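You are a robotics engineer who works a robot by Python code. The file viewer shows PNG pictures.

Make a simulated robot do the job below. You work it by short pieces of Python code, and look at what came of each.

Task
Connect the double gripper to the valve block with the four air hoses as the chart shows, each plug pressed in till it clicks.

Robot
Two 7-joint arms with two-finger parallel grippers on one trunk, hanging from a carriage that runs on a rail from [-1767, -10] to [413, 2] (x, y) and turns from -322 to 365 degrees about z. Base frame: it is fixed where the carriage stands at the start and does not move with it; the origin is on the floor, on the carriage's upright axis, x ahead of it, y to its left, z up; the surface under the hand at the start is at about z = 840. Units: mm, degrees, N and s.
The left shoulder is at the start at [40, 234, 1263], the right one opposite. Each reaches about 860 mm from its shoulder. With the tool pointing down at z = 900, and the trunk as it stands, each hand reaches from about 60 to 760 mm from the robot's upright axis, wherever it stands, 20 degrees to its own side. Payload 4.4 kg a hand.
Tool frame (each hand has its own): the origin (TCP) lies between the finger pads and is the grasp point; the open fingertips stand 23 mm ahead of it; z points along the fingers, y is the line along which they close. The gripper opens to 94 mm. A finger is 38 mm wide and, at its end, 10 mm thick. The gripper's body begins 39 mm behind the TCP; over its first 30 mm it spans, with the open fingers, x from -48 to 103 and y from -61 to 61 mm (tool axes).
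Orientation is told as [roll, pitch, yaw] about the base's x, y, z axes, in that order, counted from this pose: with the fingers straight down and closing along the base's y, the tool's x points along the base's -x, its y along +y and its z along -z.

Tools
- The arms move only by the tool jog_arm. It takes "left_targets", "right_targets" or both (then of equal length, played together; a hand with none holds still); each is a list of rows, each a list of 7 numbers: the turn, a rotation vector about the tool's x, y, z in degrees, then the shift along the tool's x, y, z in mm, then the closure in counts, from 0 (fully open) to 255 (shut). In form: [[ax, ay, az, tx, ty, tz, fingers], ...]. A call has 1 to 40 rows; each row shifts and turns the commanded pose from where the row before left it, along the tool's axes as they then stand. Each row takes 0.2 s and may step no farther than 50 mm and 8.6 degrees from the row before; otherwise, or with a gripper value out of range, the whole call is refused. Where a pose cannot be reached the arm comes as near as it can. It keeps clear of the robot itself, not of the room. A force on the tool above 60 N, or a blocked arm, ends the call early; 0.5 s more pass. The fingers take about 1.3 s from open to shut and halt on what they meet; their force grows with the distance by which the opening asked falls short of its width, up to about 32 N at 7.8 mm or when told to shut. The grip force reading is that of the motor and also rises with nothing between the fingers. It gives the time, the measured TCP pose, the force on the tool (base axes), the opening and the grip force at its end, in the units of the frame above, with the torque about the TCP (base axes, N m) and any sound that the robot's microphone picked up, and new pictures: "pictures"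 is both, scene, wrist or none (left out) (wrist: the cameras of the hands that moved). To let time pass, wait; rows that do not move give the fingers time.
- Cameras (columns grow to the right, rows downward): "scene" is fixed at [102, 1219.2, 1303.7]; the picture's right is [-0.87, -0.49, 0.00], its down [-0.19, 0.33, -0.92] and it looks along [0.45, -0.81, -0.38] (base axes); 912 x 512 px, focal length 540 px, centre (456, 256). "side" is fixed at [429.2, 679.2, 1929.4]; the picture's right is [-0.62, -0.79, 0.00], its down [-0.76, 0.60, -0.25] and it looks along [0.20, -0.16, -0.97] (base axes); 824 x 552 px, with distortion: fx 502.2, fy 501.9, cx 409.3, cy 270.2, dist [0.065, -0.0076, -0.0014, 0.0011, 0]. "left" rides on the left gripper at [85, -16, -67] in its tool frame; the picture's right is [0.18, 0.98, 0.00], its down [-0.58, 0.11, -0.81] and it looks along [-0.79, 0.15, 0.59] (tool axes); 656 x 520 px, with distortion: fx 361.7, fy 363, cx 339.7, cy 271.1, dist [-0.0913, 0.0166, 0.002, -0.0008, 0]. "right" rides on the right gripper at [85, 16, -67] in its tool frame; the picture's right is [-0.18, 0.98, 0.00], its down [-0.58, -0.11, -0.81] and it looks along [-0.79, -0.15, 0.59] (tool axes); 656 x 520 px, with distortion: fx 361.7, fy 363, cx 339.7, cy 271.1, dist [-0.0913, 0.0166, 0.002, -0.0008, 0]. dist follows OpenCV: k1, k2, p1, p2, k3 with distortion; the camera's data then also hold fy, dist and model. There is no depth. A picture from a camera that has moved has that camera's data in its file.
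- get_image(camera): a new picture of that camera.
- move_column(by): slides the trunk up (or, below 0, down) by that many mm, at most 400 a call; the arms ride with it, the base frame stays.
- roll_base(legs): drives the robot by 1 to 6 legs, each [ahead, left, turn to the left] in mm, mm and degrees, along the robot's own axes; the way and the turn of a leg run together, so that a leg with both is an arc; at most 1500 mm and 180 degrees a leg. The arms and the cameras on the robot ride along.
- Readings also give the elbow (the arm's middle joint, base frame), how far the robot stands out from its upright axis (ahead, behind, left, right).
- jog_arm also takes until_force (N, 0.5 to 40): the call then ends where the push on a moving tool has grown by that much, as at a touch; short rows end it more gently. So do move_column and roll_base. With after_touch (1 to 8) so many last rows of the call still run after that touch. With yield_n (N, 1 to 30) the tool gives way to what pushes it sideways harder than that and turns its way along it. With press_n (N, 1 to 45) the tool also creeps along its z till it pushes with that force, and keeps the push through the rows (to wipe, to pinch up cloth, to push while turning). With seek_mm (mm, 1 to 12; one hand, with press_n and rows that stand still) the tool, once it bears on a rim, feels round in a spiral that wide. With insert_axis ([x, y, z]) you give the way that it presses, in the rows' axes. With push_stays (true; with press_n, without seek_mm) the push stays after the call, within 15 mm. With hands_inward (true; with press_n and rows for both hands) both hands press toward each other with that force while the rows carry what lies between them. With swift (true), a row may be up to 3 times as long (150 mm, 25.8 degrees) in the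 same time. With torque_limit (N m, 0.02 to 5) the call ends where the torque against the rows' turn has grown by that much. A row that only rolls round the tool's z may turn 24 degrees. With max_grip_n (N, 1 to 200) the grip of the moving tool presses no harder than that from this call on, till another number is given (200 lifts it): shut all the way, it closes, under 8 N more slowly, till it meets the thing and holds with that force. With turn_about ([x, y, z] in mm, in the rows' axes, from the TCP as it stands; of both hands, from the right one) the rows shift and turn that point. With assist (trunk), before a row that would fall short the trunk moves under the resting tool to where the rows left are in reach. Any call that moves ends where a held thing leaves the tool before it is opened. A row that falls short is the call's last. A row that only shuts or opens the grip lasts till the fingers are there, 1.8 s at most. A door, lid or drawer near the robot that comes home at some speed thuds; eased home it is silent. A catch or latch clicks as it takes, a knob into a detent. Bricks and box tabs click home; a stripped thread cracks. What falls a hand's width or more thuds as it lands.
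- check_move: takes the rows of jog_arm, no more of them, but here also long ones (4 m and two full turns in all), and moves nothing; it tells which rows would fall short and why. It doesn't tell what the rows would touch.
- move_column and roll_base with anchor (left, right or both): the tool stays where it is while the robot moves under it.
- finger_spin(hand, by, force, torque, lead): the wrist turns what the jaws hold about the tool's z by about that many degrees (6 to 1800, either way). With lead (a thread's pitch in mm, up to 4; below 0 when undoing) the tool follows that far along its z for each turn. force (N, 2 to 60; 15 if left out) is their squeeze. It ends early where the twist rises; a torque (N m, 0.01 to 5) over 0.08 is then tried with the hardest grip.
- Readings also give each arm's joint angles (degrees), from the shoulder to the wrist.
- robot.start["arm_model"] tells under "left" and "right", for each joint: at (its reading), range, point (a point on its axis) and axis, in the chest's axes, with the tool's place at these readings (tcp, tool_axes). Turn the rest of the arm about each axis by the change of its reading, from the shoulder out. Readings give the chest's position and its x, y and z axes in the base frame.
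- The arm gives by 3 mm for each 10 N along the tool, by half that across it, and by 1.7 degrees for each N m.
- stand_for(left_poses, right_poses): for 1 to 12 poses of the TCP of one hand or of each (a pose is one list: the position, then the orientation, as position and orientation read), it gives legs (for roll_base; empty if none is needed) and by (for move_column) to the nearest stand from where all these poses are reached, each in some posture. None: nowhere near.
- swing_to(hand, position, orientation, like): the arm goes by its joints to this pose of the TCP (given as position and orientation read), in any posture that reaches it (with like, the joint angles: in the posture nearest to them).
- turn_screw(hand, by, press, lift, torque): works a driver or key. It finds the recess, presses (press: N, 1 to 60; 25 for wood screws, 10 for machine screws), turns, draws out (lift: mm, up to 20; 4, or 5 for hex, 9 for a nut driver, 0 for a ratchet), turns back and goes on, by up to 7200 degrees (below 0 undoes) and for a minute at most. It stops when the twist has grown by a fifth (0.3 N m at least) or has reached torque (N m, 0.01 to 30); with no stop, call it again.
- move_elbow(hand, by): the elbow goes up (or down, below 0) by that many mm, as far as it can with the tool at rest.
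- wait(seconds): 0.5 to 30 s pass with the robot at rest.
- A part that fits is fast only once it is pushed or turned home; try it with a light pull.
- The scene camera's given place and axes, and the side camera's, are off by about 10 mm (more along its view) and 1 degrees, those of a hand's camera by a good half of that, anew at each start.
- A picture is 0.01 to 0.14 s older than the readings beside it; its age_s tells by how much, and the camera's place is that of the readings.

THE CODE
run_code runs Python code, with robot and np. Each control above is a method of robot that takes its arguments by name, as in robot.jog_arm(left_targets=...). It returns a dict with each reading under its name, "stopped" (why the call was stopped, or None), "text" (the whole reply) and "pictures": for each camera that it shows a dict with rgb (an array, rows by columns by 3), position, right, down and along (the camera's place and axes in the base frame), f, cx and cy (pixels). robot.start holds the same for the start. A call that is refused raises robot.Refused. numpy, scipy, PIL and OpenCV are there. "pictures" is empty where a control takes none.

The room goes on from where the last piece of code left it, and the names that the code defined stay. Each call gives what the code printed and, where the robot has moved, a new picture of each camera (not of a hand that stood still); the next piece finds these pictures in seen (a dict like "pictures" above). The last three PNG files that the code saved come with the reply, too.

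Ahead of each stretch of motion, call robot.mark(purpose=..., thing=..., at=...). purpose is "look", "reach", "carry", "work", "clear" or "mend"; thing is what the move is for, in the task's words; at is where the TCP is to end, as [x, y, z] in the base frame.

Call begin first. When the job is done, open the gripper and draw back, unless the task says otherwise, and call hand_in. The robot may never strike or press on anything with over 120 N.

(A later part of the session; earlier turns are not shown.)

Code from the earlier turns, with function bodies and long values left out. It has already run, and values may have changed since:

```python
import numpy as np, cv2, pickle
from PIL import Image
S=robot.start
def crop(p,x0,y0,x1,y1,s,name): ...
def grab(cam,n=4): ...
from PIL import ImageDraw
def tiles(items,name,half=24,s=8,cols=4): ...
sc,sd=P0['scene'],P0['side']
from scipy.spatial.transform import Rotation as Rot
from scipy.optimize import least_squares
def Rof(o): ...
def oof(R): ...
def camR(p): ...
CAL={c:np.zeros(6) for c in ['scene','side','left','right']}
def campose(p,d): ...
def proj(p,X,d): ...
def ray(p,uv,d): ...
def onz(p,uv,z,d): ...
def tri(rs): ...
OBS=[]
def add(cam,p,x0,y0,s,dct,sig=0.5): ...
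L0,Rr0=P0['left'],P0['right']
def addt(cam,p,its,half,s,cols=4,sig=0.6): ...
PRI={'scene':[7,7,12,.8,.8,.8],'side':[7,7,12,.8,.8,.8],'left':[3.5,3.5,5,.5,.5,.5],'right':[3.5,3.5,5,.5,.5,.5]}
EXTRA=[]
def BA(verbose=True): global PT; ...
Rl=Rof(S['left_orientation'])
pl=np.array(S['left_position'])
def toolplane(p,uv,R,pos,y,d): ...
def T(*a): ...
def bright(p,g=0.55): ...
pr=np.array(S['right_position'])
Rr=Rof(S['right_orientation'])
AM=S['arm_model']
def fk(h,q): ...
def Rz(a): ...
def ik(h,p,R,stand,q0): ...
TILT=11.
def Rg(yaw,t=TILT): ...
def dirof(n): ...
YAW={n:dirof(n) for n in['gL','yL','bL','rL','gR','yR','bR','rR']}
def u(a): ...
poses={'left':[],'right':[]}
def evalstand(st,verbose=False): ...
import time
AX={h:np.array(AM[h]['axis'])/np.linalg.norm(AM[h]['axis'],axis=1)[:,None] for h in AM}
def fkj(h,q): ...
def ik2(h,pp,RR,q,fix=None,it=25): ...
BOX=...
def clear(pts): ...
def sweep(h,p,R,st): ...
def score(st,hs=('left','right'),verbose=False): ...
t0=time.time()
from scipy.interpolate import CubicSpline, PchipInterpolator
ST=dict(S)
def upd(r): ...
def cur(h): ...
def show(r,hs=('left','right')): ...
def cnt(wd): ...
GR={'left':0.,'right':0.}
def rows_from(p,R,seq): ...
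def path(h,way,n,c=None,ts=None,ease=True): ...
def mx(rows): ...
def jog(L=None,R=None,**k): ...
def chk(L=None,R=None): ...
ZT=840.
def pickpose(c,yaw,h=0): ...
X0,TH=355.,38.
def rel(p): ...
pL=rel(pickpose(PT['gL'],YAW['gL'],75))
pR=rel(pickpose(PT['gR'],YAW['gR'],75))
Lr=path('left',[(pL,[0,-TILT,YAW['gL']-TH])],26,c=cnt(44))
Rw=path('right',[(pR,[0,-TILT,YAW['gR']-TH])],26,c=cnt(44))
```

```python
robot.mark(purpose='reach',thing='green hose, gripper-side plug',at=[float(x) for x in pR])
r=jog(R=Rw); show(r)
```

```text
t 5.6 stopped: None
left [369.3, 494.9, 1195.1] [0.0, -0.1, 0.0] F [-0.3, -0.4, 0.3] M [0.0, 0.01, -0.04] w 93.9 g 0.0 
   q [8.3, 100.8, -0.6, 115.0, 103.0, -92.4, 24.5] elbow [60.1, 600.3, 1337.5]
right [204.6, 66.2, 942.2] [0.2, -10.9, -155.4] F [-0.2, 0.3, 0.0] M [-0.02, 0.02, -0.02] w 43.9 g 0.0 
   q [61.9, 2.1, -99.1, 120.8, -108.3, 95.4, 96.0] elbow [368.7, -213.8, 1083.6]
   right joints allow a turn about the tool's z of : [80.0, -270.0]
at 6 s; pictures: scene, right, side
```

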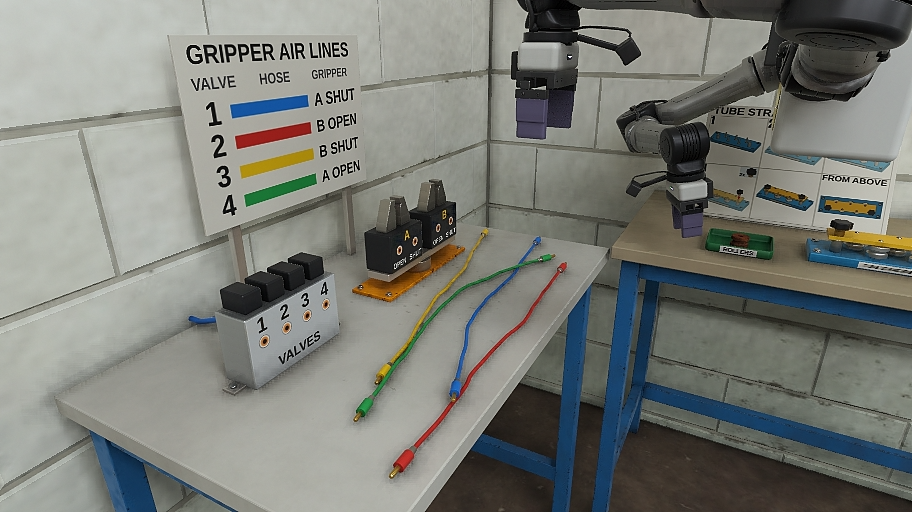

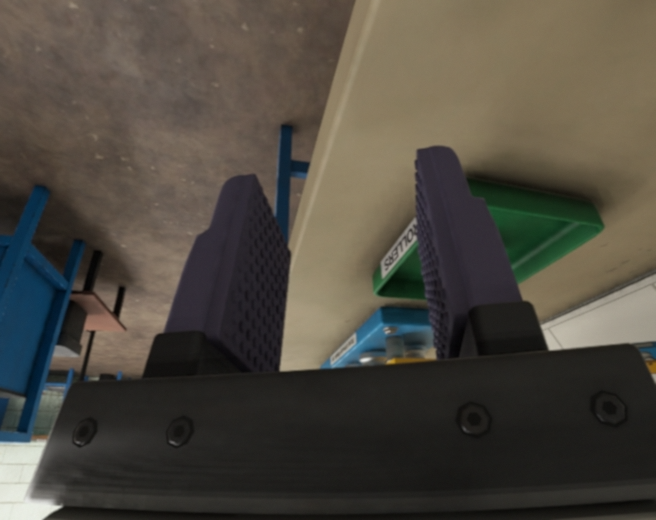

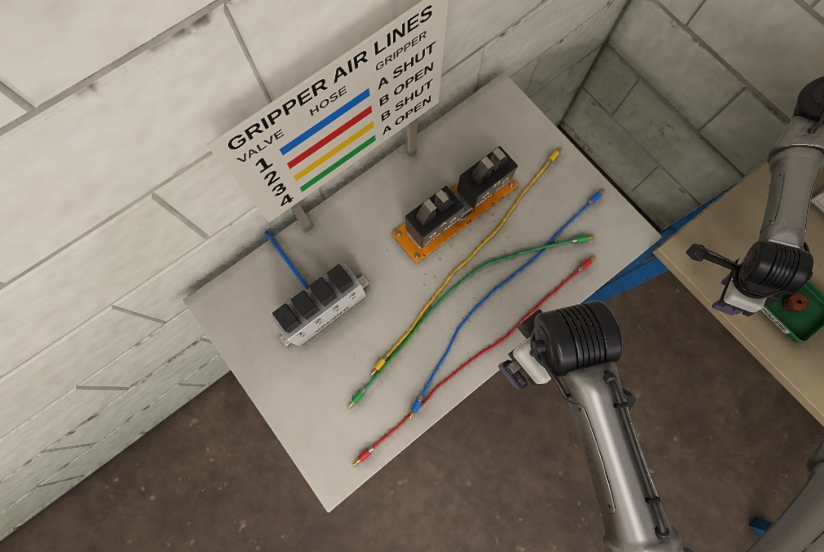

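```python
tg=pickpose(PT['gR'],YAW['gR'],75)
robot.mark(purpose='reach',thing='green hose, gripper-side plug',at=[float(x) for x in tg])
d=Rz(-TH)@np.array([X0,2.0,0])
r=upd(robot.roll_base(legs=[[0,0,TH],[float(d[0]),float(d[1]),0]])); show(r); print(r['text'])
```

```text
t 10.3 stopped: None
left [343.3, 619.9, 1195.5] [0.0, 0.0, 37.9] F [-0.9, 0.4, -1.3] M [0.0, -0.03, -0.01] w 93.9 g 0.0 
   q [8.3, 100.8, -0.6, 115.0, 103.0, -92.4, 24.5] elbow [33.8, 514.3, 1335.9]
right [477.9, 179.9, 942.4] [0.0, -11.0, -117.4] F [1.1, 0.0, -0.1] M [0.02, -0.02, -0.01] w 43.9 g 0.0 
   q [61.8, 2.3, -99.0, 120.8, -108.1, 95.2, 95.5] elbow [782.0, 55.1, 1083.6]
t: 10.3
left_position: [343.3, 619.9, 1195.5]
left_orientation: [0.0, 0.0, 37.9]
left_wrist_force: [-0.9, 0.4, -1.3]
left_moment: [0.0, -0.03, -0.01]
left_width: 93.9
left_gripper_force: 0.0
left_joint angles: [8.3, 100.8, -0.6, 115.0, 103.0, -92.4, 24.5]
left_elbow: [33.8, 514.3, 1335.9]
right_position: [477.9, 179.9, 942.4]
right_orientation: [0.0, -11.0, -117.4]
right_wrist_force: [1.1, 0.0, -0.1]
right_moment: [0.02, -0.02, -0.01]
right_width: 43.9
right_gripper_force: 0.0
right_joint angles: [61.8, 2.3, -99.0, 120.8, -108.1, 95.2, 95.5]
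right_elbow: [782.0, 55.1, 1083.6]
trunk travel left (down, up): [-400.0, 370.0]
robot x, y, heading: [354.1, 3.8, 37.7]
stands out: [452.0, 94.0, 676.0, 298.0]
chest position: [355.4, 2.5, 1263.3]
chest axes: [[0.7902, 0.6128, 0.0001], [-0.6128, 0.7902, 0.0001], [-0.0001, -0.0002, 1.0]]
at 10 s; pictures: scene, right, left, side
```

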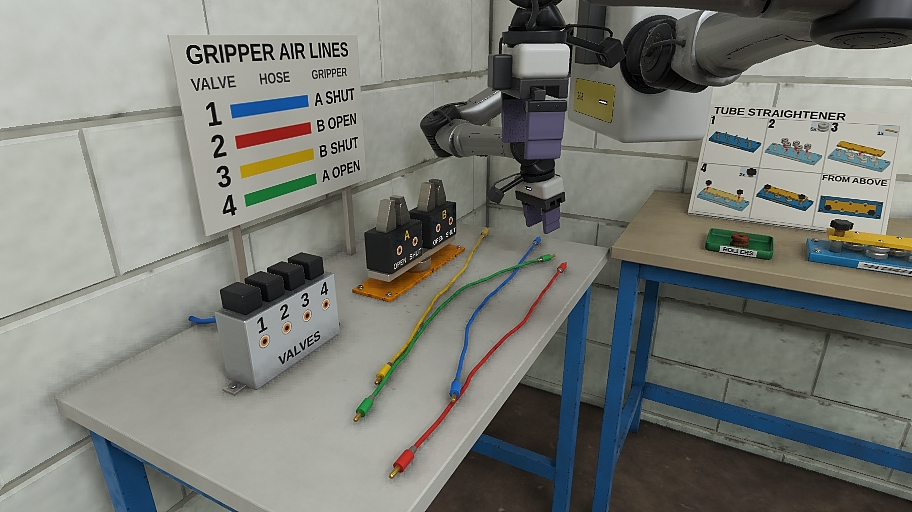

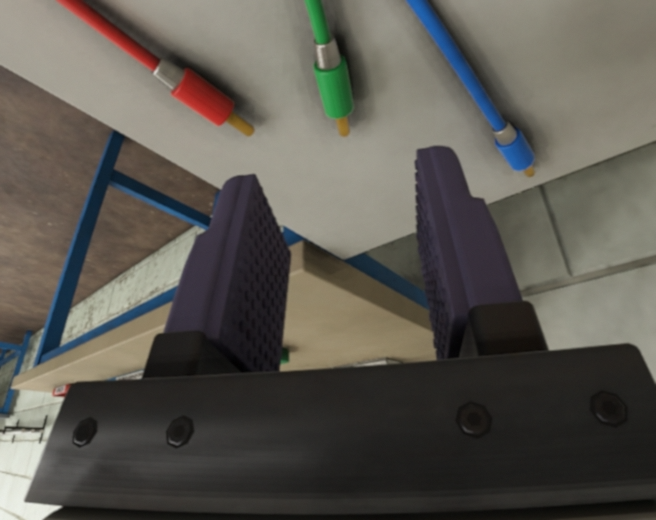

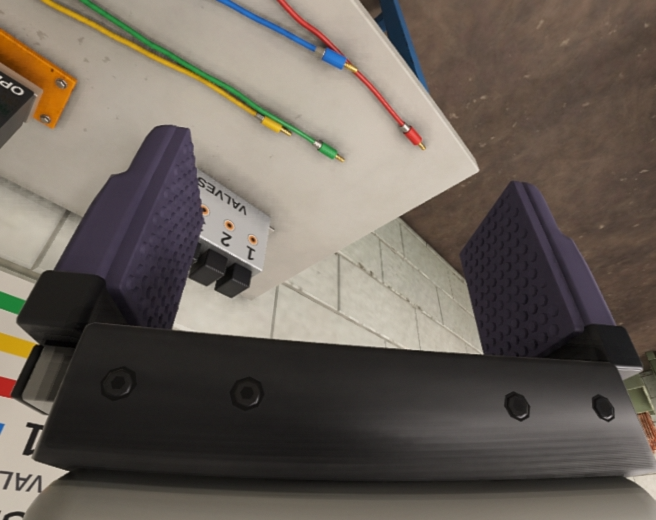

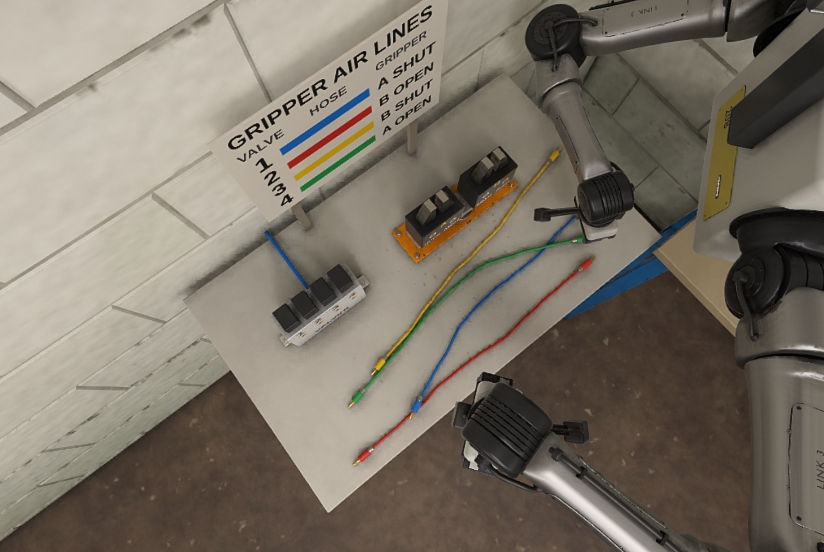

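```python
P1={c:grab(c,3) for c in ['left','right']}
STAND=(355.4,37.8,0.5)
def W(x): return Rz(STAND[1])@x+np.array([355.4,2.5,1263.3])
tgL=pickpose(PT['gL'],YAW['gL'],75)
o=sweep('left',tgL,Rg(YAW['gL']),STAND)
for a in sorted(o,key=lambda a:a[2][2]): print('%.0f %.0f'%a[:2],a[2].round(0),a[3].round(0))
q1=[a for a in o if abs(a[2][2]+60)<4][0][2]; q0=np.array(ST['left_joint angles'])
for s in np.linspace(0,1,9):
    a,b,pts,_=fkj('left',q0+(q1-q0)*s); print(W(a).round(0),oof(Rz(STAND[1])@b).round(0))
L1,R1=P1['left'],P1['right']
its=[('left',L1,n) for n in['V1','V2','V3','bFL','bBL','rL','gL','yL','bL']]
tiles([(p,*[int(round(x)) for x in proj(p,PT[n],CAL[c])],n) for c,p,n in its],'a.png',half=20,s=9,cols=3)
for c,p,n in its: print(n,proj(p,PT[n],CAL[c]))
crop(R1,130,20,560,190,4,'b.png')
for n in['rR','rRt','gR','gRt','bR','bRt']: print(n,proj(R1,PT[n],CAL['right']))
```

```text
37 141 [  85.   57. -110.   74.   82.  -64.   85.] [ 240.  584. 1233.]
44 141 [  81.   58. -103.   74.   79.  -67.   85.] [ 235.  583. 1220.]
45 141 [ 77.  58. -96.  74.  76. -70.  84.] [ 231.  581. 1208.]
43 141 [ 72.  58. -89.  74.  73. -72.  84.] [ 227.  579. 1195.]
40 141 [ 68.  58. -82.  74.  70. -75.  83.] [ 225.  576. 1183.]
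38 141 [ 64.  58. -75.  74.  68. -77.  82.] [ 223.  573. 1170.]
36 141 [ 60.  57. -68.  74.  65. -79.  81.] [ 222.  570. 1157.]
33 141 [ 55.  56. -61.  74.  61. -82.  79.] [ 222.  565. 1143.]
30 141 [ 52.  54. -54.  74.  58. -85.  78.] [ 223.  560. 1129.]
28 141 [ 48.  53. -47.  74.  54. -87.  76.] [ 225.  554. 1114.]
25 141 [ 45.  50. -40.  74.  50. -90.  74.] [ 229.  547. 1099.]
22 141 [ 42.  48. -33.  74.  46. -93.  71.] [ 235.  540. 1083.]
20 141 [ 39.  45. -26.  74.  41. -95.  69.] [ 243.  530. 1067.]
17 141 [ 37.  41. -19.  74.  35. -98.  65.] [ 253.  520. 1051.]
14 140 [  36.   37.  -12.   74.   29. -101.   61.] [ 267.  508. 1035.]
12 126 [  35.   33.   -5.   74.   22. -103.   56.] [ 283.  495. 1021.]
11 115 [  35.   28.    2.   74.   14. -104.   51.] [ 303.  481. 1010.]
10 106 [  35.   23.    9.   74.    6. -105.   45.] [ 326.  466. 1001.]
9 101 [  36.   18.   16.   74.   -2. -106.   39.] [351. 452. 996.]
[ 344.  620. 1196.] [-0. -0. 38.]
[ 339.  654. 1164.] [-2. -2. 50.]
[ 340.  682. 1126.] [-4. -2. 61.]
[ 350.  704. 1086.] [-5. -2. 71.]
[ 368.  721. 1046.] [-5. -2. 79.]
[ 393.  732. 1009.] [-4. -2. 86.]
[425. 740. 978.] [-3. -3. 92.]
[462. 746. 955.] [-1. -6. 97.]
[502. 752. 942.] [  0. -11. 101.]
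V1 [252.12 237.63]
V2 [228.53 222.97]
V3 [202.73 207.11]
bFL [59.57 79.85]
bBL [ 43.91 115.75]
rL [413.67 133.42]
gL [327.74 148.24]
yL [271.34 121.61]
bL [334.19  55.28]
rR [202.3  100.83]
rRt [250.35 133.38]
gR [334.69  90.  ]
gRt [344.79 133.94]
bR [515.2  152.18]
bRt [531.97 175.5 ]
at 10 s; pictures: a.png, b.png
```

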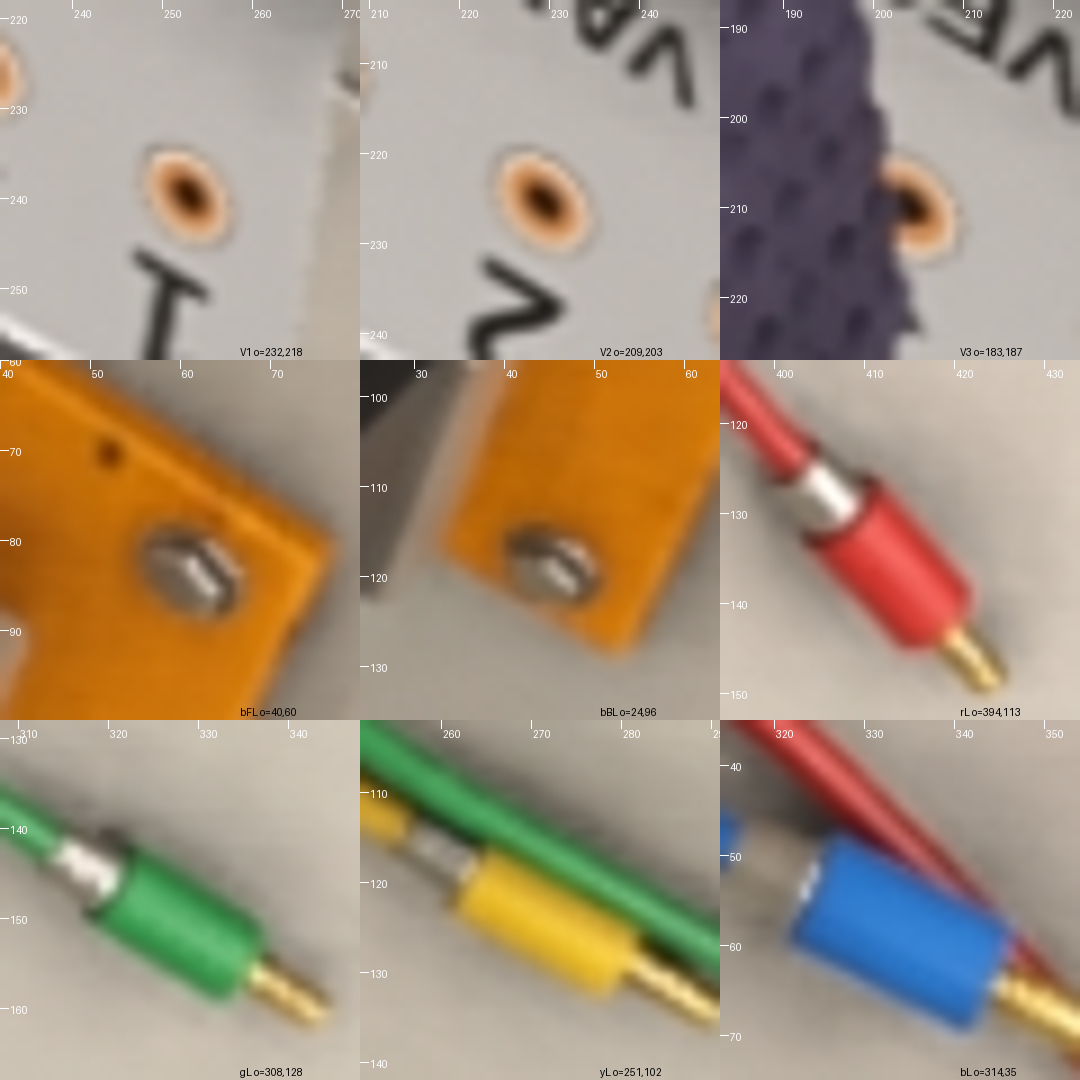

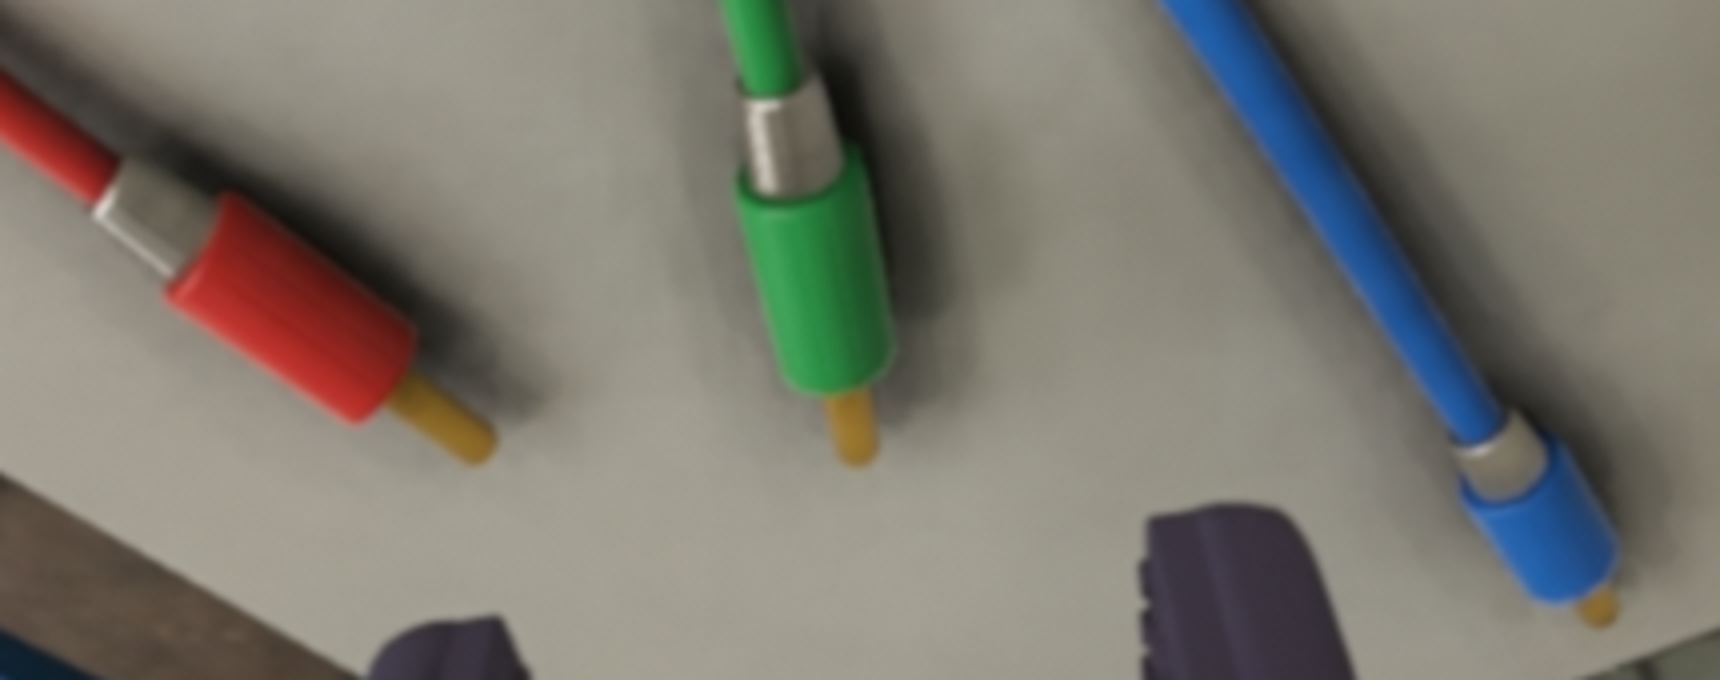

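```python
robot.mark(purpose='reach',thing='green hose, valve-side plug',at=[float(x) for x in tgL])
r=upd(robot.swing_to(hand='left',position=[float(x) for x in tgL],orientation=[0,-TILT,float(YAW['gL'])],like=[64,58,-75,74,68,-77,82])); show(r)
P2={c:grab(c,3) for c in ['left','right','scene']}
for h in('left','right'):
    p,R=cur(h); print(h,R.T@(P2[h]['position']-p), (R.T@camR(P2[h])).round(4).tolist())
print(Rl.T@(L0['position']-pl),Rr.T@(Rr0['position']-pr))
```

```text
t 13.2 stopped: None
left [500.9, 749.4, 942.0] [-0.1, -10.9, 100.9] F [0.9, -0.7, 0.2] M [-0.03, 0.04, 0.03] w 93.9 g 0.0 
   q [63.2, 57.6, -74.9, 74.6, 67.4, -77.0, 81.8] elbow [223.6, 574.5, 1168.3]
right [478.0, 179.6, 942.3] [0.0, -11.1, -117.4] F [-0.5, 0.5, -0.5] M [0.03, 0.02, 0.01] w 43.9 g 0.1 
   q [61.6, 2.3, -99.0, 120.7, -108.3, 95.2, 95.4] elbow [782.2, 53.6, 1080.3]
left [ 84.66 -16.49 -67.09] [[0.1864, -0.5818, -0.7917], [0.9825, 0.1095, 0.1509], [-0.001, -0.8059, 0.592]]
right [ 85.4   17.02 -66.89] [[-0.1856, -0.5812, -0.7923], [0.9826, -0.109, -0.1503], [0.0009, -0.8064, 0.5913]]
[ 84.78 -15.2  -68.55] [ 84.85  15.62 -66.87]
at 13 s; pictures: scene, left, side
```

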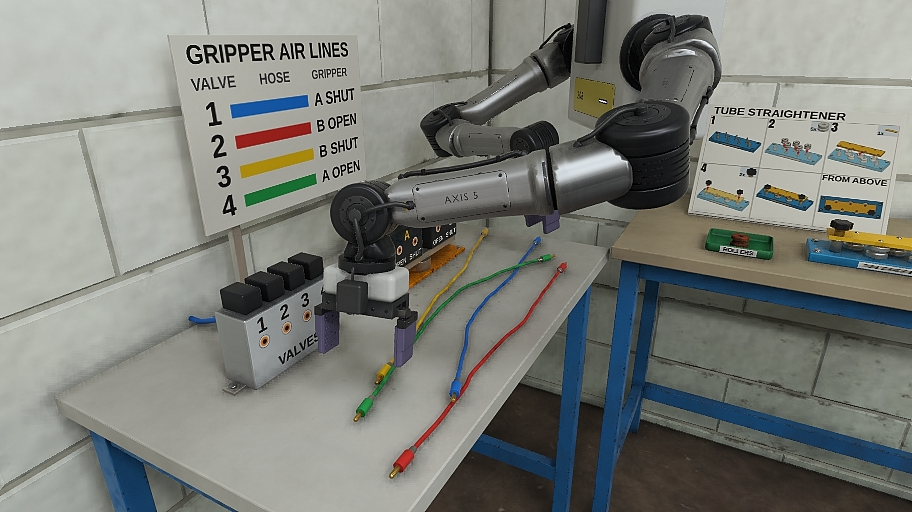

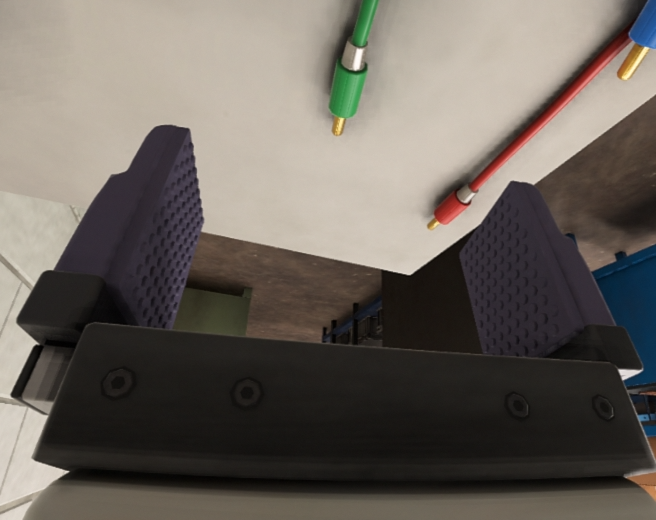

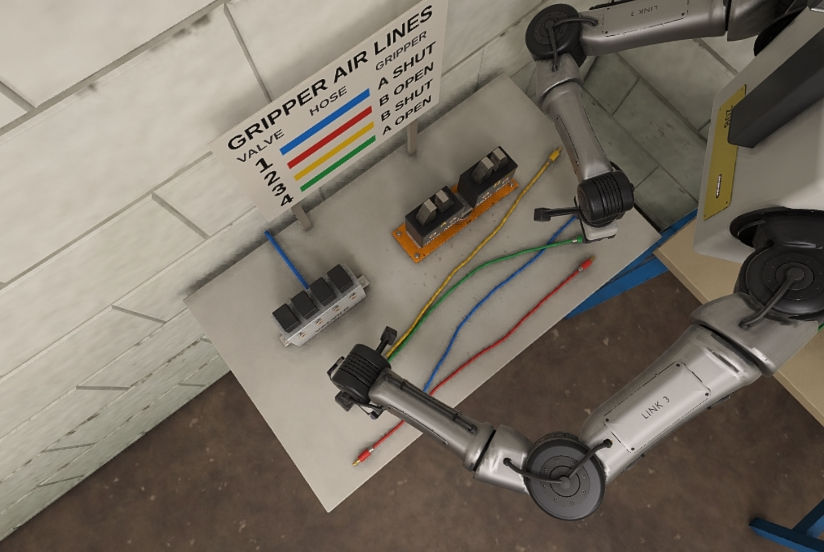

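```python
from scipy.ndimage import map_coordinates, gaussian_filter
L2,R2=P2['left'],P2['right']
addt('left',L1,[('V1',(252,238),(189,196)),('V2',(229,223),(544,202)),('bFL',(60,80),(191,571)),('bBL',(44,116),(552,566)),('rL',(414,133),(889,568)),('gL',(328,148),(180,927)),('yL',(271,122),(548,921)),('bL',(334,55),(900,932)),('rLt',(414,133),(997,686)),('gLt',(328,148),(323,1017))],20,9,sig=.7)
DIM=dict(r=7.2,Lb=26.,rp=2.7,Lp=15.)
def axis(yaw,pit): return np.array([np.cos(np.radians(pit))*np.cos(np.radians(yaw)),np.cos(np.radians(pit))*np.sin(np.radians(yaw)),np.sin(np.radians(pit))])
def contour(c,a,cam,D):
    """silhouette points (3D) and a point just inside of each"""
    w=cam-c; n=w-a*(w@a); dist=np.linalg.norm(n); n/=dist; b=np.cross(a,n)
    X=[];I=[];K=[]
    def rad(t): return np.cos(t)*n+np.sin(t)*b
    t0=np.arccos(D['r']/dist); t1=np.arccos(D['rp']/dist); h=D['Lb']/2
    behind=(w@a)<h
    for sg in(1,-1):
        for s in np.linspace(-h+2,h-2,9): X.append(c+a*s+D['r']*rad(sg*t0)); I.append(c+a*s+(D['r']-1)*rad(sg*t0)); K.append('side')
        for s in np.linspace(h+7,h+D['Lp']-3,4): X.append(c+a*s+D['rp']*rad(sg*t1)); I.append(c+a*s+(D['rp']-1)*rad(sg*t1)); K.append('pin')
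        for t in np.radians([35,45,55,65]):
            tt=sg*t if behind else np.pi-sg*t
            X.append(c+a*h+(D['r']-.3)*rad(tt)); I.append(c+a*(h-1)+(D['r']-1.3)*rad(tt)); K.append('front')
    ct=c+a*(h+D['Lp']-D['rp']); wv=(cam-ct)/np.linalg.norm(cam-ct); e=a-wv*(a@wv); e/=np.linalg.norm(e)
    for t in np.radians([-40,-20,0,20,40]):
        dd=np.cos(t)*e+np.sin(t)*b; X.append(ct+D['rp']*dd); I.append(ct+(D['rp']-1)*dd); K.append('tip')
    return np.array(X),np.array(I),K
def chroma(p):
    f=p['rgb'].astype(float); g=np.array([1.07,1.0,0.91]) ; f=f/g
    return gaussian_filter(f.max(2)-f.min(2),0.5)
def edges(p,d,c,a,D,rng):
    C=chroma(p); cam=campose(p,d)[0]; X,I,K=contour(c,a,cam,D)
    U=proj(p,X,d); N=U-proj(p,I,d); 
    N/=np.linalg.norm(N,axis=1)[:,None]; s=np.arange(-rng,rng+.01,.1); out=[]
    for i in range(len(U)):
        Q=U[i]+s[:,None]*N[i]
        if Q.min()<2 or Q[:,0].max()>C.shape[1]-2 or Q[:,1].max()>C.shape[0]-2: continue
        v=map_coordinates(C,[Q[:,1]-.5,Q[:,0]-.5],order=3,prefilter=False); g=-np.gradient(v,.1); j=g.argmax()
        if g[j]>7 and 0<j<len(s)-1: out.append((i,Q[j],N[i]))
    return out
def fitplug(views,c,yaw,pit=0.,z=None,free=(),zs=0.3,ps=1.0,rngs=(5,3,2,2)):
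    D=dict(DIM); x=np.r_[c,yaw,pit,[D[k] for k in free]]
    for rng in rngs:
        E=[edges(p,CAL[cn],x[:3],axis(x[3],x[4]),D,rng) for cn,p in views]
        def f(x):
            DD=dict(D,**dict(zip(free,x[5:]))); r=[]
            for (cn,p),e in zip(views,E):
                U=proj(p,contour(x[:3],axis(x[3],x[4]),campose(p,CAL[cn])[0],DD)[0],CAL[cn])
                r+=[(U[i]-q)@n/0.5 for i,q,n in e]
            if z is not None: r.append((x[2]-z)/zs)
            r.append((x[4]-pit)/ps)
            return np.array(r)
        s=least_squares(f,x,loss='soft_l1'); x=s.x; D.update(zip(free,x[5:]))
    return x,D,np.sqrt(np.mean(s.fun**2))*.5,len(s.fun)
def overlay(items,name,s=6,half=60):
    out=Image.new('RGB',(2*half*s*min(2,len(items)),2*half*s*((len(items)+1)//2)))
    for k,(cn,p,x,D) in enumerate(items):
        U=proj(p,contour(x[:3],axis(x[3],x[4]),campose(p,CAL[cn])[0],D)[0],CAL[cn]); m=U.mean(0).astype(int)-half
        im=Image.fromarray(p['rgb']).crop((m[0],m[1],m[0]+2*half,m[1]+2*half)).resize((2*half*s,)*2,Image.BICUBIC); d=ImageDraw.Draw(im)
        a=axis(x[3],x[4]); b=np.cross(a,[0,0,1]); b/=np.linalg.norm(b); n=np.cross(b,a)
        ring=proj(p,[x[:3]-a*D['Lb']/2+D['r']*(np.cos(t)*b+np.sin(t)*n) for t in np.linspace(0,6.28,24)],CAL[cn])
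        for q in (U-m)*s: d.ellipse([q[0]-2,q[1]-2,q[0]+2,q[1]+2],fill='magenta')
        for q in (ring-m)*s: d.ellipse([q[0]-2,q[1]-2,q[0]+2,q[1]+2],fill='white')
        out.paste(im,((k%2)*2*half*s,(k//2)*2*half*s))
    out.save(name)
BA(False)
its=[]
for cn,p,n in[('left',L2,'gL'),('right',R2,'gR'),('right',R2,'rR'),('left',L2,'rL')]:
    x,D,e,m=fitplug([(cn,p)],PT[n],YAW[n],z=847,free=('r','rp','Lp'),rngs=(7,4,2,2)); print(n,PT[n],x,e,m); its.append((cn,p,x,D))
overlay(its,'a.png')
```

```text
code17:12: RuntimeWarning: invalid value encountered in arccos
  t0=np.arccos(D['r']/dist); t1=np.arccos(D['rp']/dist); h=D['Lb']/2
gL [500.23 772.14 843.7 ] [526.43 771.24 847.   113.27   0.    34.55  23.45  12.56] 0.5863943401085319 9
gR [466.93 167.44 842.82] [ 469.83  169.47  847.   -117.71    0.09    6.69    2.5    16.04] 0.13787445574125706 41
rR [417.78 202.46 843.76] [421.02 202.84 847.   -88.18   0.02   6.58   2.58  16.05] 0.13909620454002186 40
rL [400.2  829.27 843.9 ] [ -5018.02  82327.03    847.       93.7       0.12    192.31      5.82 -81552.69] 0.16104653738308797 10
at 13 s; pictures: a.png
```

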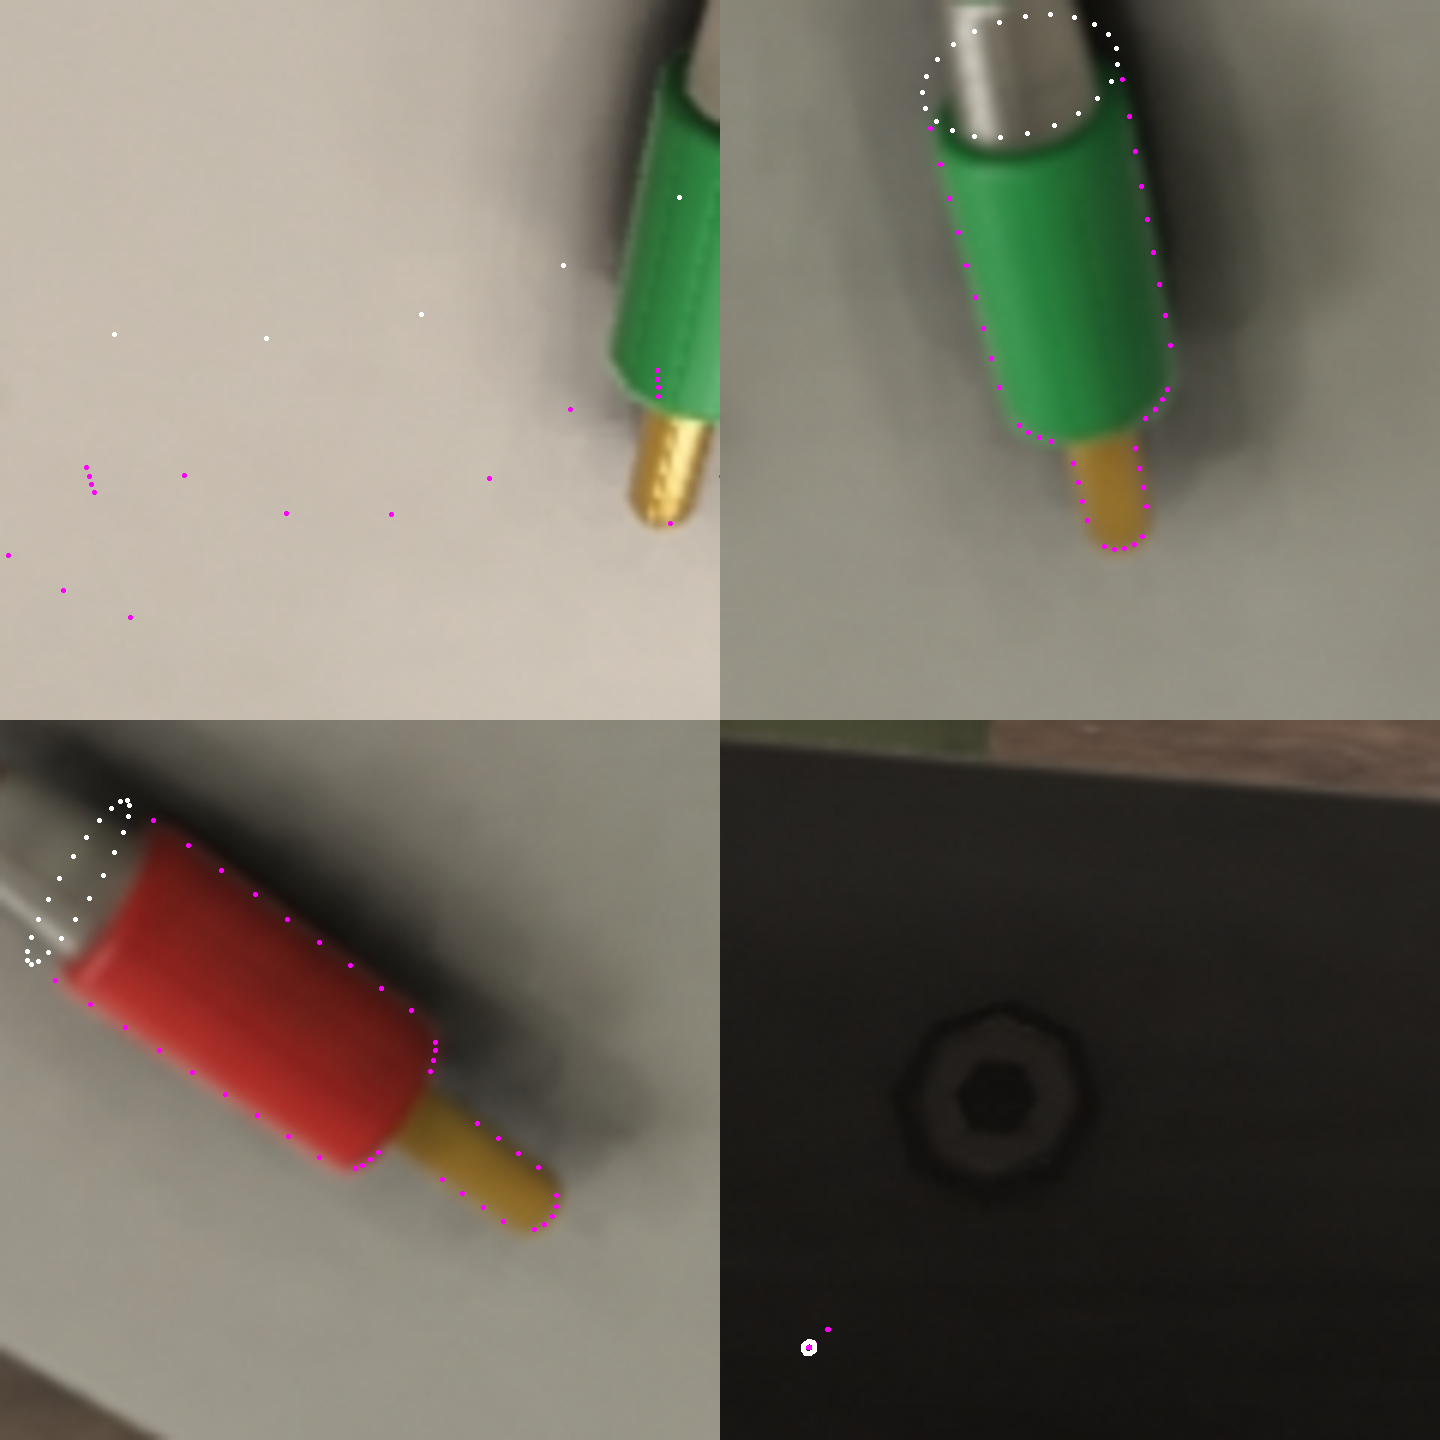

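```python
DIM=dict(r=6.8,Lb=23.,rp=2.6,Lp=16.)
its=[]
for cn,p,n,uv in[('left',L2,'gL',(348,90)),('right',R2,'gR',(334,88)),('right',R2,'rR',(203,98)),('left',L2,'rL',(452,208)),('right',R2,'bR',(515,151))]:
    x,D,e,m=fitplug([(cn,p)],onz(p,uv,847,CAL[cn]),YAW[n],z=847,free=('r',),rngs=(4,3,2,2)); print(n,PT[n],x,e,m); its.append((cn,p,x,D))
    OBS.append((cn,p,n,proj(p,x[:3],CAL[cn]),0.8))
    if n!='bR': OBS.append((cn,p,n+'t',proj(p,x[:3]+axis(x[3],x[4])*26.3,CAL[cn]),1.2))
overlay(its[:4],'a.png')
def BA(verbose=True,ps=0.7,rs=0.1):
    global PT,DP
    names=sorted({o[2] for o in OBS}); names=[n for n in names if sum(o[2]==n for o in OBS)>1]
    cams=list(CAL); obs=[o for o in OBS if o[2] in names]
    pics=list({id(o[1]) for o in obs if o[0] in('left','right')}); n0=24+6*len(pics)
    X0=[tri([ray(o[1],o[3],CAL[o[0]]) for o in obs if o[2]==n]) for n in names]
    def unpack(x): return {c:x[6*i:6*i+6] for i,c in enumerate(cams)},{n:x[n0+3*i:n0+3+3*i] for i,n in enumerate(names)},{k:x[24+6*i:30+6*i] for i,k in enumerate(pics)}
    grp={}
    for o in obs: grp.setdefault(id(o[1]),[]).append(o)
    def f(x):
        C,Q,D=unpack(x); r=[]
        for k,g in grp.items():
            U=np.atleast_2d(proj(g[0][1],np.array([Q[o[2]] for o in g]),C[g[0][0]]+D.get(k,0)))
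            r.append(((U-np.array([o[3] for o in g]))/np.array([o[4] for o in g])[:,None]).ravel())
        r+=[C[c]/PRI[c] for c in cams]+[D[k]/[ps,ps,ps,rs,rs,rs] for k in pics]
        r+=[np.atleast_1d(e(C,Q)) for e in EXTRA]
        return np.concatenate(r)
    s=least_squares(f,np.concatenate([CAL[c] for c in cams]+[np.zeros(6*len(pics))]+X0),loss='soft_l1',f_scale=2,x_scale='jac')
    C,Q,DP=unpack(s.x); CAL.update(C); PT.update(Q)
    cov=np.linalg.inv(s.jac.T@s.jac); sg=np.sqrt(np.diag(cov))
    if verbose:
        print('cost',s.cost,len(s.fun)-len(s.x))
        for i,c in enumerate(cams): print(c,C[c],'+-',sg[6*i:6*i+6])
        for k in grp:
            if k in DP: print(' pic',grp[k][0][0],grp[k][0][1]['position'],DP[k])
        for i,n in enumerate(names):
            if verbose is True or n in verbose: print(n,PT[n],'+-',sg[n0+3*i:n0+3+3*i],'maxres %.1f'%max(np.linalg.norm(proj(o[1],PT[n],C[o[0]]+DP.get(id(o[1]),0))-o[3]) for o in obs if o[2]==n))
PRI['left']=PRI['right']=[4,4,8,.6,.6,.6]
BA()
```

```text
gL [500.23 772.14 843.7 ] [497.32 766.34 847.03 101.47   0.55   6.63] 0.16788891180641363 41
gR [466.93 167.44 842.82] [ 469.13  168.1   846.98 -117.78    0.01    6.69] 0.16012860538892956 41
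rR [417.78 202.46 843.76] [421.03 201.34 847.   -87.94   0.1    6.57] 0.12261440892595303 41
rL [400.2  829.27 843.9 ] [398.67 822.08 847.01  91.79   0.09   6.65] 0.11606599174730316 41
bR [521.11  77.1  843.91] [522.56  78.76 846.97 -85.1   -0.59   6.72] 0.18518617919637945 37
cost 26.52584087144582 161
scene [-8.36  3.58  6.93  0.21  0.14  0.2 ] +- [1.76 1.56 2.43 0.1  0.11 0.14]
side [-0.01 -0.25  5.13 -0.46 -0.34 -0.36] +- [3.81 4.06 2.01 0.22 0.2  0.11]
left [-3.89  0.11  7.77  0.02  0.2   0.01] +- [0.55 0.58 0.67 0.17 0.14 0.11]
right [-1.47 -1.12 11.44  0.58  0.16 -0.36] +- [0.84 0.67 0.84 0.25 0.28 0.2 ]
 pic left [ 284.5  479.7 1263.6] [-0.01  0.18 -0.06 -0.08  0.03 -0.03]
 pic right [ 506.3   90.3 1240.5] [-0.06 -0.13 -0.12  0.02  0.01 -0.02]
 pic left [ 287.3  556.7 1263.9] [ 0.26 -0.5  -0.55  0.12  0.    0.03]
 pic left [535.1 658.4 991.9] [-0.26  0.13 -0.13 -0.02 -0.02  0.01]
 pic right [537.6 257.6 991.5] [-0.07  0.12 -0.   -0.01 -0.01  0.  ]
AO [661.51 442.43 922.5 ] +- [1.03 0.89 1.3 ] maxres 0.1
AS [661.53 388.26 922.51] +- [1.06 0.94 1.32] maxres 0.5
BO [662.65 297.44 922.5 ] +- [0.96 1.16 1.31] maxres 0.2
BS [662.84 243.34 922.52] +- [0.91 1.04 1.3 ] maxres 0.4
V1 [659.88 777.52 903.18] +- [1.15 1.2  1.43] maxres 0.3
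V2 [659.86 735.13 903.15] +- [1.05 1.08 1.44] maxres 0.4
V3 [660.05 692.69 903.16] +- [1.04 1.03 1.44] maxres 0.3
V4 [660.13 650.82 903.2 ] +- [1.01 0.97 1.44] maxres 0.3
bBL [728.67 482.16 846.5 ] +- [1.19 0.96 1.56] maxres 0.5
bFL [662.75 481.55 846.53] +- [1.01 0.86 1.54] maxres 0.5
bFR [664.29 204.63 846.5 ] +- [1.01 1.1  1.53] maxres 0.7
bL [409.38 682.32 850.39] +- [0.9  0.86 1.37] maxres 0.4
bLt [399.06 706.9  852.51] +- [0.94 0.96 1.35] maxres 0.5
bR [522.32  76.43 845.65] +- [0.89 1.61 1.3 ] maxres 0.3
gL [498.03 767.77 845.57] +- [0.82 1.   1.3 ] maxres 0.4
gLt [492.81 793.83 845.39] +- [0.9  1.13 1.38] maxres 0.6
gR [467.73 166.44 844.89] +- [0.79 1.05 1.36] maxres 0.3
gRt [455.26 142.69 844.71] +- [1.02 1.43 1.69] maxres 0.2
rL [398.86 823.78 845.64] +- [1.04 1.13 1.17] maxres 0.7
rLt [398.11 850.11 845.24] +- [1.07 1.23 1.26] maxres 0.7
rR [419.16 200.37 845.49] +- [1.11 0.86 1.18] maxres 0.2
rRt [420.08 173.68 845.42] +- [1.12 1.11 1.46] maxres 0.3
vBL [660.1  803.65 839.83] +- [1.43 1.39 1.96] maxres 0.4
vBR [662.11 625.98 837.8 ] +- [1.11 0.98 1.77] maxres 0.3
vTL [660.06 804.38 947.89] +- [1.37 1.37 1.61] maxres 0.5
vTR [662.19 625.91 946.07] +- [1.09 0.94 1.48] maxres 0.7
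yL [523.55 690.97 846.02] +- [0.93 0.92 1.31] maxres 0.4
yLt [517.04 716.7  845.39] +- [1.   1.02 1.52] maxres 0.4
yR [657.02  82.29 845.69] +- [1.09 1.21 1.34] maxres 0.4
yRt [663.76  55.56 843.27] +- [1.24 1.38 1.98] maxres 0.4
at 13 s; pictures: a.png
```

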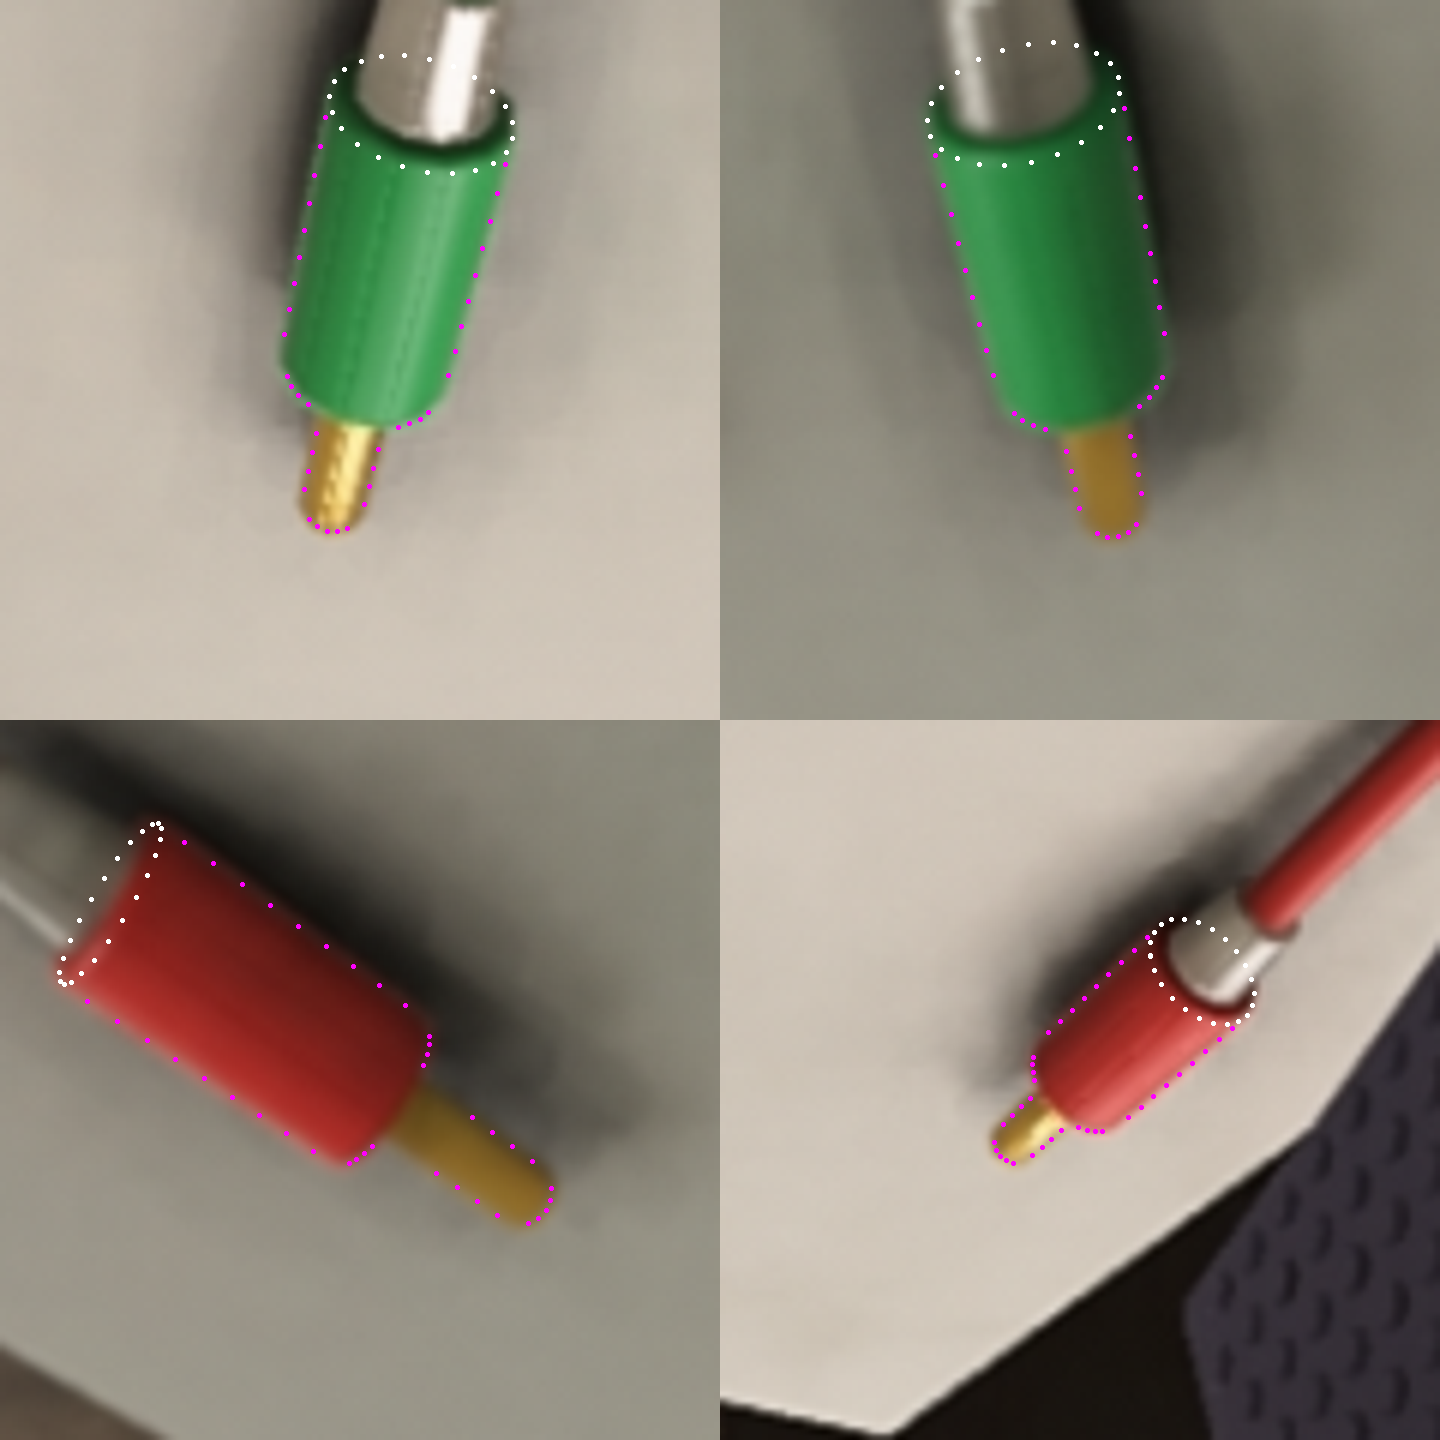

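```python
print('sol1 FL top',T(('scene',sc,(200+255/6,230+400/6)),('side',sd,(270+160/10,250+808/10))))
print('sol1 FL base',onz(sc,(200+272/6,230+508/6),947,CAL['scene']),'sol4 base',onz(sc,(200+665/6,230+298/6),947,CAL['scene']))
print('sol4 L0',T(('left',L0,(360+168/4,1113/4)),('scene',sc,(200+738/6,230+165/6))), onz(L0,(360+158/4,1053/4),947,CAL['left']))
print('Ajaw top FL',T(('scene',sc,(340+303/6,160+248/6)),('side',sd,(250+543/3,120+275/3)),('left',L0,(1003/4,1155/4))))
print('Abox top FL',T(('scene',sc,(340+298/6,160+463/6)),('left',L0,(1122/4,990/4))))
print('Ajaw base',T(('scene',sc,(340+280/6,160+437/6)),('left',L0,(1076/4,1024/4))))
s2=P2['scene']
crop(bright(s2,.6),305,245,425,375,8,'a.png')
p,R=cur('left')
for X in [(-48,13,-44),(-48,-13,-44),(-48,13,-78),(-48,-13,-78),(-18,47,23),(-18,-47,23)]: print(X,(proj(s2,p+R@X,CAL['scene'])-[305,245])*8)
```

```text
sol1 FL top [671.28 791.53 976.03]
sol1 FL base [675.37 789.52 947.  ] sol4 base [676.56 661.28 947.  ]
sol4 L0 [670.79 635.96 976.08] [675.01 636.82 947.  ]
Ajaw top FL [ 679.76  437.59 1013.15]
Abox top FL [662.28 469.11 956.16]
Ajaw base [679.66 454.89 957.71]
(-48, 13, -44) [432.84 564.23]
(-48, -13, -44) [274.6  538.23]
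(-48, 13, -78) [437.7  339.82]
(-48, -13, -78) [277.65 316.16]
(-18, 47, 23) [714.96 957.83]
(-18, -47, 23) [174.64 855.55]
at 13 s; pictures: a.png
```

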